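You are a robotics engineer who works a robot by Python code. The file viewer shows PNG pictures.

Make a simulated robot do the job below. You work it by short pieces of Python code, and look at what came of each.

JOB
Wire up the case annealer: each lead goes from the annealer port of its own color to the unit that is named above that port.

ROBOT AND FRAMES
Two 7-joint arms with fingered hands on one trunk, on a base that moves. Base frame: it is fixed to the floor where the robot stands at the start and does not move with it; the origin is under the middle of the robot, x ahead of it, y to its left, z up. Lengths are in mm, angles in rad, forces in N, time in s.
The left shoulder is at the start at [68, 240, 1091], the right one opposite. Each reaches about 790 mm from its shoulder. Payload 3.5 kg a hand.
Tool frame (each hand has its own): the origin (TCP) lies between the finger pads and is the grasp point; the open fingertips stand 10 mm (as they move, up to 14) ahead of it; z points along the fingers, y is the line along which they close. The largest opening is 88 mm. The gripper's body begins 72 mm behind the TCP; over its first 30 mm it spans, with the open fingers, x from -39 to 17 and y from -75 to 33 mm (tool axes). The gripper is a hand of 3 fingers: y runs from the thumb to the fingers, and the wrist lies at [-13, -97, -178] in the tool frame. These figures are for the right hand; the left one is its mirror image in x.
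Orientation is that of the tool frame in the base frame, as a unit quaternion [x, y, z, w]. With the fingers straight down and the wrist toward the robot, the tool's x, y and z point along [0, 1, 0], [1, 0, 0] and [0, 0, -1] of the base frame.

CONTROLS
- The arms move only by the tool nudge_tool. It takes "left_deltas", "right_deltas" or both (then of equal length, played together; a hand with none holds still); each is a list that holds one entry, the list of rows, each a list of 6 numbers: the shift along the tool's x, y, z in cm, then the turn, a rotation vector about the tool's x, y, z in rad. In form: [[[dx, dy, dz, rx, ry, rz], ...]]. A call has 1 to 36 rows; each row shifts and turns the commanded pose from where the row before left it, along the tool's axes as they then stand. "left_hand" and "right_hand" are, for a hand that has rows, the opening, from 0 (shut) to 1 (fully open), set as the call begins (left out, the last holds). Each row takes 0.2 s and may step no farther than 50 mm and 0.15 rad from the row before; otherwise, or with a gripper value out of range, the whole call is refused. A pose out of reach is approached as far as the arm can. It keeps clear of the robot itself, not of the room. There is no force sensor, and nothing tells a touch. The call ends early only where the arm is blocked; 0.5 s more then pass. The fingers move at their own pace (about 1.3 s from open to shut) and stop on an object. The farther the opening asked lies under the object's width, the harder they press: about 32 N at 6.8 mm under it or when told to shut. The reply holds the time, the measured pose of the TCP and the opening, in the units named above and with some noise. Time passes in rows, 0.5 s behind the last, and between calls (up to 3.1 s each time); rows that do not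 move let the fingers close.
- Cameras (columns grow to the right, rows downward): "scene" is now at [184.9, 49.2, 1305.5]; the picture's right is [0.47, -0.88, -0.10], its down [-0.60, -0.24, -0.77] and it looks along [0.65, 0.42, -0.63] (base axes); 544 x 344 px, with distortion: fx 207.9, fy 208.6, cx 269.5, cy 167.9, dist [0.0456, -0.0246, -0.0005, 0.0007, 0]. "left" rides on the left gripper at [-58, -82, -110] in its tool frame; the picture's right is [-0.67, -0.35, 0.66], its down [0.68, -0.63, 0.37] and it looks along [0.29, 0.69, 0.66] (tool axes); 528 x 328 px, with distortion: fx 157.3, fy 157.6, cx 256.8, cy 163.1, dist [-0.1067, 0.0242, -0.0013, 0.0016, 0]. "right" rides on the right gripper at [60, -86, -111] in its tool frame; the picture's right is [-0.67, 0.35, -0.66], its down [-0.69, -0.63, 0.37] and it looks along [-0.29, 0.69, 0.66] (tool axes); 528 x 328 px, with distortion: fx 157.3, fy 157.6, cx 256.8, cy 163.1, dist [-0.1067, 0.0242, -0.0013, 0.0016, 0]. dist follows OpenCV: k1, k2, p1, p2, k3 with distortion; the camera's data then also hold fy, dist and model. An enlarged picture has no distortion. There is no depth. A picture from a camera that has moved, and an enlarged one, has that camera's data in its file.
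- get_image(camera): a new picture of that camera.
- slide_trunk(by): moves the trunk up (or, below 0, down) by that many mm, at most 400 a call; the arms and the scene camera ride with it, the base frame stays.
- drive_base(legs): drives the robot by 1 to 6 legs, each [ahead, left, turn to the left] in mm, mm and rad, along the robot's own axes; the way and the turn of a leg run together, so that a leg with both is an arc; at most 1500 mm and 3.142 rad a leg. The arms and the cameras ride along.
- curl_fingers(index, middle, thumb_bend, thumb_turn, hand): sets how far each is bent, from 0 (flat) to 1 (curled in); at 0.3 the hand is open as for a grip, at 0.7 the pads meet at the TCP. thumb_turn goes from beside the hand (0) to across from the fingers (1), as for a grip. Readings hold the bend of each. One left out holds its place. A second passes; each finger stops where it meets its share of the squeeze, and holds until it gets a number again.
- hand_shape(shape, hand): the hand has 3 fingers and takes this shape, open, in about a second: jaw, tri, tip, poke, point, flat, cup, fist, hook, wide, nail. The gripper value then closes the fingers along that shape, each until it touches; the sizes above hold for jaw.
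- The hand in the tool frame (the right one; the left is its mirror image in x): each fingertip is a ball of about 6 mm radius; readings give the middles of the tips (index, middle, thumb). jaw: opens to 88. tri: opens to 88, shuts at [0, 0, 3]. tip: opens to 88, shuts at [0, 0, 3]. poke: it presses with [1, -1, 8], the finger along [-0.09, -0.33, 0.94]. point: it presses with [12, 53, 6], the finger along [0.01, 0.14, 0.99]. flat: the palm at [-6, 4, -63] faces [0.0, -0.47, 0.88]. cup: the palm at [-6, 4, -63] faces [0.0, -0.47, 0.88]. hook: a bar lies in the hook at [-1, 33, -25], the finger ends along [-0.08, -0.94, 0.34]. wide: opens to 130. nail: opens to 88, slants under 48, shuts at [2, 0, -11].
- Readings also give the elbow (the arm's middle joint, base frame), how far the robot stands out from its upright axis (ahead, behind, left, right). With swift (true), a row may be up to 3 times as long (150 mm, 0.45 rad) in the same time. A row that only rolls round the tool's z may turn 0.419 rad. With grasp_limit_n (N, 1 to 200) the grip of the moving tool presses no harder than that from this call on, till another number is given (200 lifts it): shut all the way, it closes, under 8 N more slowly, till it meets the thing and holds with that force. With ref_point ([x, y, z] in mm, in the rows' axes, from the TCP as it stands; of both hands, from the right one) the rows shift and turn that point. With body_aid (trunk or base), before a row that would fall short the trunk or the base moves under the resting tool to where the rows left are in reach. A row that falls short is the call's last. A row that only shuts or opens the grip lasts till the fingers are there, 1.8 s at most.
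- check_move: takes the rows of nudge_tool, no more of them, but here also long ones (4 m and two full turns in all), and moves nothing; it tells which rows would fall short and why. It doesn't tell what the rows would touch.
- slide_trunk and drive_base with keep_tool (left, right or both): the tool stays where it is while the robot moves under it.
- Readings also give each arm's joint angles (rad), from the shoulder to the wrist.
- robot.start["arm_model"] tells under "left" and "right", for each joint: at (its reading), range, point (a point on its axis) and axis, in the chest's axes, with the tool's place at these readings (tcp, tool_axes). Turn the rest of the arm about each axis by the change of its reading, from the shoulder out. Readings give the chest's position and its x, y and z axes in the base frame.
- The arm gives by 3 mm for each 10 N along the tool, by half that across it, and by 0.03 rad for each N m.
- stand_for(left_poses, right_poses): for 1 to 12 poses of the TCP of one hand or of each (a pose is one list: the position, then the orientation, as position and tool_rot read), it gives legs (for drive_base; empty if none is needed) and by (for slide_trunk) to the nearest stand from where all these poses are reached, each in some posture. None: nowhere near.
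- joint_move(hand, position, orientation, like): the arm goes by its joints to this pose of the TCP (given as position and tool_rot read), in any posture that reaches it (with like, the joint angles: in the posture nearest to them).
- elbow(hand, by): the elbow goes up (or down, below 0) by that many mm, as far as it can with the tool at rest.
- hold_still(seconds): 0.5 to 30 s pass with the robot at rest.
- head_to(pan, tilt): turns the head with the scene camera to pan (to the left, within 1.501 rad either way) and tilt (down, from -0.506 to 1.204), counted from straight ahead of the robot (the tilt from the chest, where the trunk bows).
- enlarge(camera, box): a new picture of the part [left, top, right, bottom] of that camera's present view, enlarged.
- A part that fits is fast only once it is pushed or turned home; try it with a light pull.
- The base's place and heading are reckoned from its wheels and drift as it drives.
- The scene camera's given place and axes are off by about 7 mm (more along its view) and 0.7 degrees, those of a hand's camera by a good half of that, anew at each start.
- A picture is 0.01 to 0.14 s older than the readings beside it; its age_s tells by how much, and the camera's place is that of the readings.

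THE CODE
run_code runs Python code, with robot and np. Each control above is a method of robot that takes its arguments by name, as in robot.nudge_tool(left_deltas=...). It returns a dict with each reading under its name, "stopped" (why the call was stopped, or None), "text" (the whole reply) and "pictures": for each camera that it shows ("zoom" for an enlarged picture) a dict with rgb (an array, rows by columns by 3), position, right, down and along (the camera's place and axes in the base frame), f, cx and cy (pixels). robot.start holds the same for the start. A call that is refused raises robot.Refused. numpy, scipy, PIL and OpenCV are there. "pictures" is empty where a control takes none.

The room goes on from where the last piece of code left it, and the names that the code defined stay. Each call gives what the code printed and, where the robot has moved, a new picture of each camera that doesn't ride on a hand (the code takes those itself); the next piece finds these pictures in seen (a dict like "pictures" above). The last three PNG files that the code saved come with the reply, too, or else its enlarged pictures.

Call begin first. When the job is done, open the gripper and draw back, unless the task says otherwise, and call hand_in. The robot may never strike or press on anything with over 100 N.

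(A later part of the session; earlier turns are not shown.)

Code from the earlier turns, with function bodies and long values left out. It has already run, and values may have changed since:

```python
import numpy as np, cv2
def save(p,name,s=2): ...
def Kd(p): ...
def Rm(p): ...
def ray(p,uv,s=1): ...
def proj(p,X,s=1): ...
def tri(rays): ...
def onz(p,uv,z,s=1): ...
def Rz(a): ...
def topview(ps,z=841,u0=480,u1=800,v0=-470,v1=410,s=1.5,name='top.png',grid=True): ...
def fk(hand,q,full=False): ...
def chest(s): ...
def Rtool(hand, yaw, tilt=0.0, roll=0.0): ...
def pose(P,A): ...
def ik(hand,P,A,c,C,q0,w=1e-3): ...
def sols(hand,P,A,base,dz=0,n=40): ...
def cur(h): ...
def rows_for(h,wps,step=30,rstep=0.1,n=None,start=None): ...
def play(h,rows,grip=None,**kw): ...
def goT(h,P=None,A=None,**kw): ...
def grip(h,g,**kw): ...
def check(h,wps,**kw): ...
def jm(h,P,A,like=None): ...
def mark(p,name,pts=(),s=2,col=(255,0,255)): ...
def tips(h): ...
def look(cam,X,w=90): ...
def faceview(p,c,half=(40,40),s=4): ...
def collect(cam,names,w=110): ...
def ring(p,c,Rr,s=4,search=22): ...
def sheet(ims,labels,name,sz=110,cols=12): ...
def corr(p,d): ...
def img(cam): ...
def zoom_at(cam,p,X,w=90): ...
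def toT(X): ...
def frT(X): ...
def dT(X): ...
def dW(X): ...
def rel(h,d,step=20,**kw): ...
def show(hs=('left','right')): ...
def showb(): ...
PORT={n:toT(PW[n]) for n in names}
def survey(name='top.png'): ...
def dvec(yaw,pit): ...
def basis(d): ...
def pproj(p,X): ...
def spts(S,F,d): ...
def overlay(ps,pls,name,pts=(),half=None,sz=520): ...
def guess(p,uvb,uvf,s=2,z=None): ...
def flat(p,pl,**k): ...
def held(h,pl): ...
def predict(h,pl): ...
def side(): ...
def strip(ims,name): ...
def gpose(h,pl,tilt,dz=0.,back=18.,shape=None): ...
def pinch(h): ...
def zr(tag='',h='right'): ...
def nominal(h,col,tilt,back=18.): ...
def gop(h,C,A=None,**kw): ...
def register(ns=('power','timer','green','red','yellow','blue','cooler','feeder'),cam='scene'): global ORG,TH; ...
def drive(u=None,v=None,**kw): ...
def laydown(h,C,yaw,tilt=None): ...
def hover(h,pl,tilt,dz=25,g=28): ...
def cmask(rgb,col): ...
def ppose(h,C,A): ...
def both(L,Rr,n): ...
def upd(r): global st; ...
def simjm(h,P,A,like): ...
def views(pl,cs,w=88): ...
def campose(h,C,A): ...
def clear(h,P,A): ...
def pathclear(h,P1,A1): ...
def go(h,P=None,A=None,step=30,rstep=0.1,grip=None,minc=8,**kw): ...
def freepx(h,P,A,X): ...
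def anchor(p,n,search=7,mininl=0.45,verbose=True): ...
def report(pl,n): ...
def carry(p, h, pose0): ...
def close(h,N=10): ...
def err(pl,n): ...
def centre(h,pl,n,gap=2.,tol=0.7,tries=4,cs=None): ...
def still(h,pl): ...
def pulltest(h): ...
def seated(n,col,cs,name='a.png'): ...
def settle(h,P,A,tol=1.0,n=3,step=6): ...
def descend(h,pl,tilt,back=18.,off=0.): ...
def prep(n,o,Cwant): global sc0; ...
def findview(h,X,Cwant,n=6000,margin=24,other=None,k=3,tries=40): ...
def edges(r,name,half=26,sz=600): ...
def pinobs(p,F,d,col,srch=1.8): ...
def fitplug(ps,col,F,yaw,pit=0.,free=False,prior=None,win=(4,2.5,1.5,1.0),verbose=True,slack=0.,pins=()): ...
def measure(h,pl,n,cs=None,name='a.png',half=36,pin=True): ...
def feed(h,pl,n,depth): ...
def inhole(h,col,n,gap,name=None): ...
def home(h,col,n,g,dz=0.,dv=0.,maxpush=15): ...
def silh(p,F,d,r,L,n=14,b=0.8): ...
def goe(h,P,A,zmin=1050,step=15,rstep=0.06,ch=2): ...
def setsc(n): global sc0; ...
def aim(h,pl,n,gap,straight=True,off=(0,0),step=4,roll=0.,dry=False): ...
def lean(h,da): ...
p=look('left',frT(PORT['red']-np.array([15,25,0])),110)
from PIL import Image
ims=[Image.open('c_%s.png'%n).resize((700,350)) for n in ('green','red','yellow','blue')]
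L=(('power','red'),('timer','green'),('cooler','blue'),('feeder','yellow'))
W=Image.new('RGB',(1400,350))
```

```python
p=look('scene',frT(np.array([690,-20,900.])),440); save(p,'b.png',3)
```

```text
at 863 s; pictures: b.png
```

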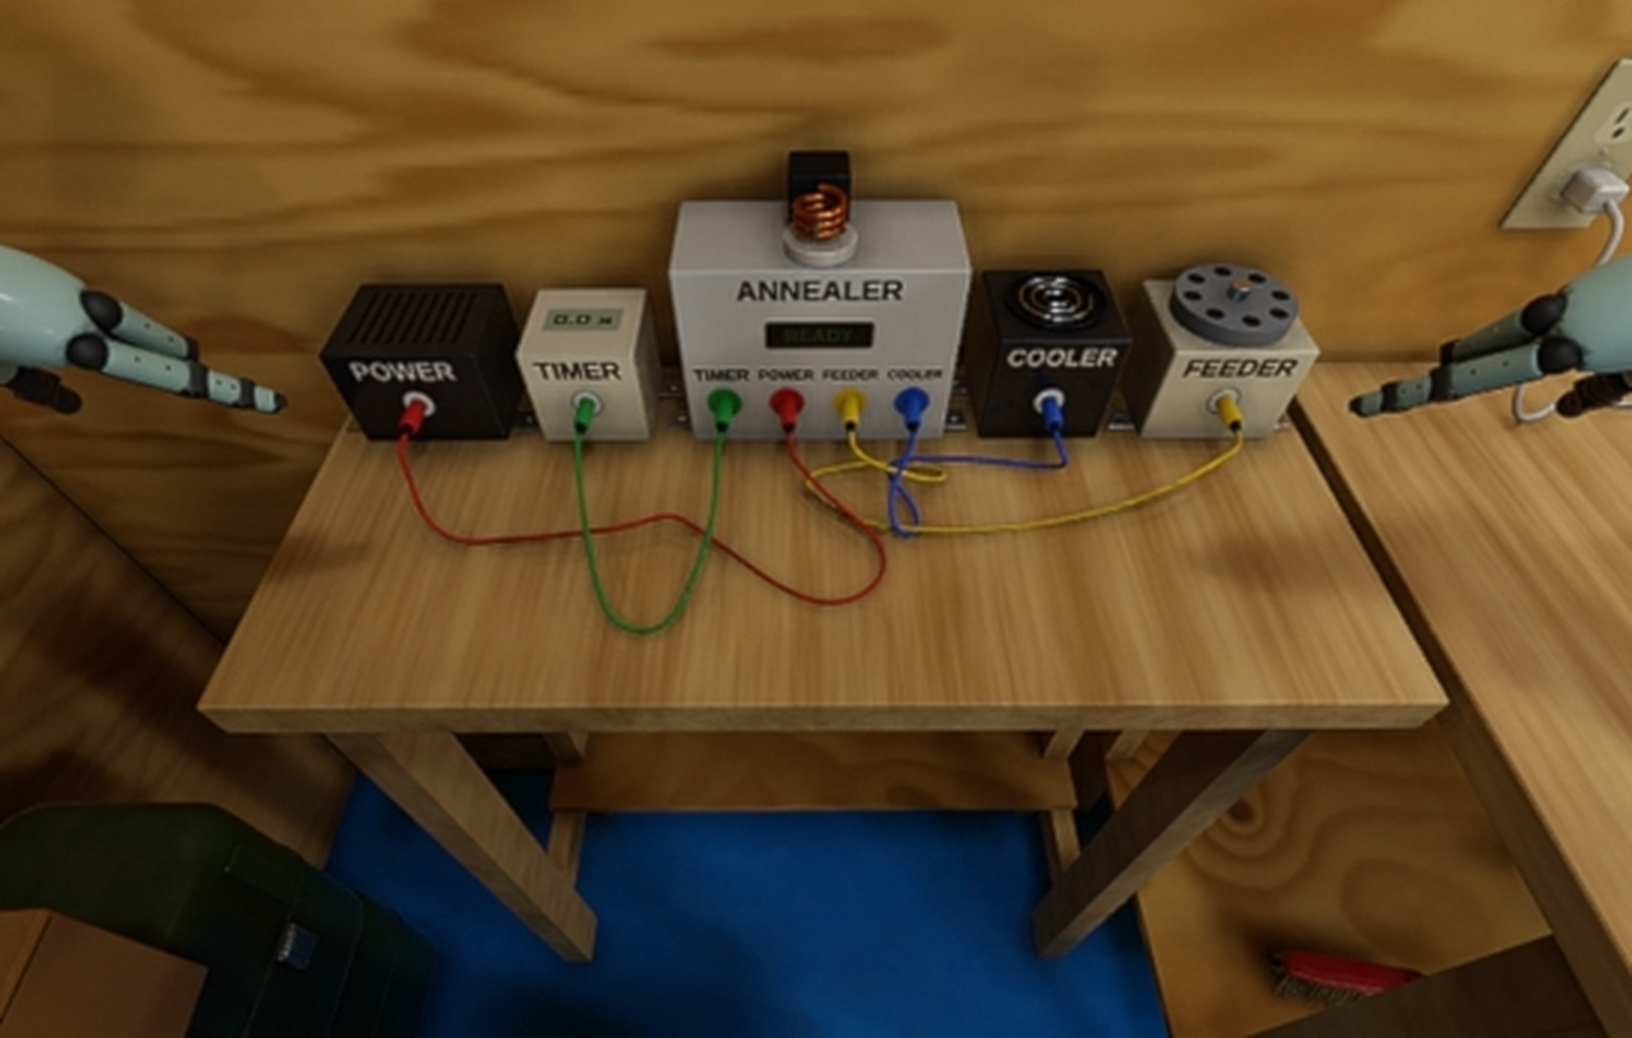

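Request:
hand_in()

```text
Handed in.
```

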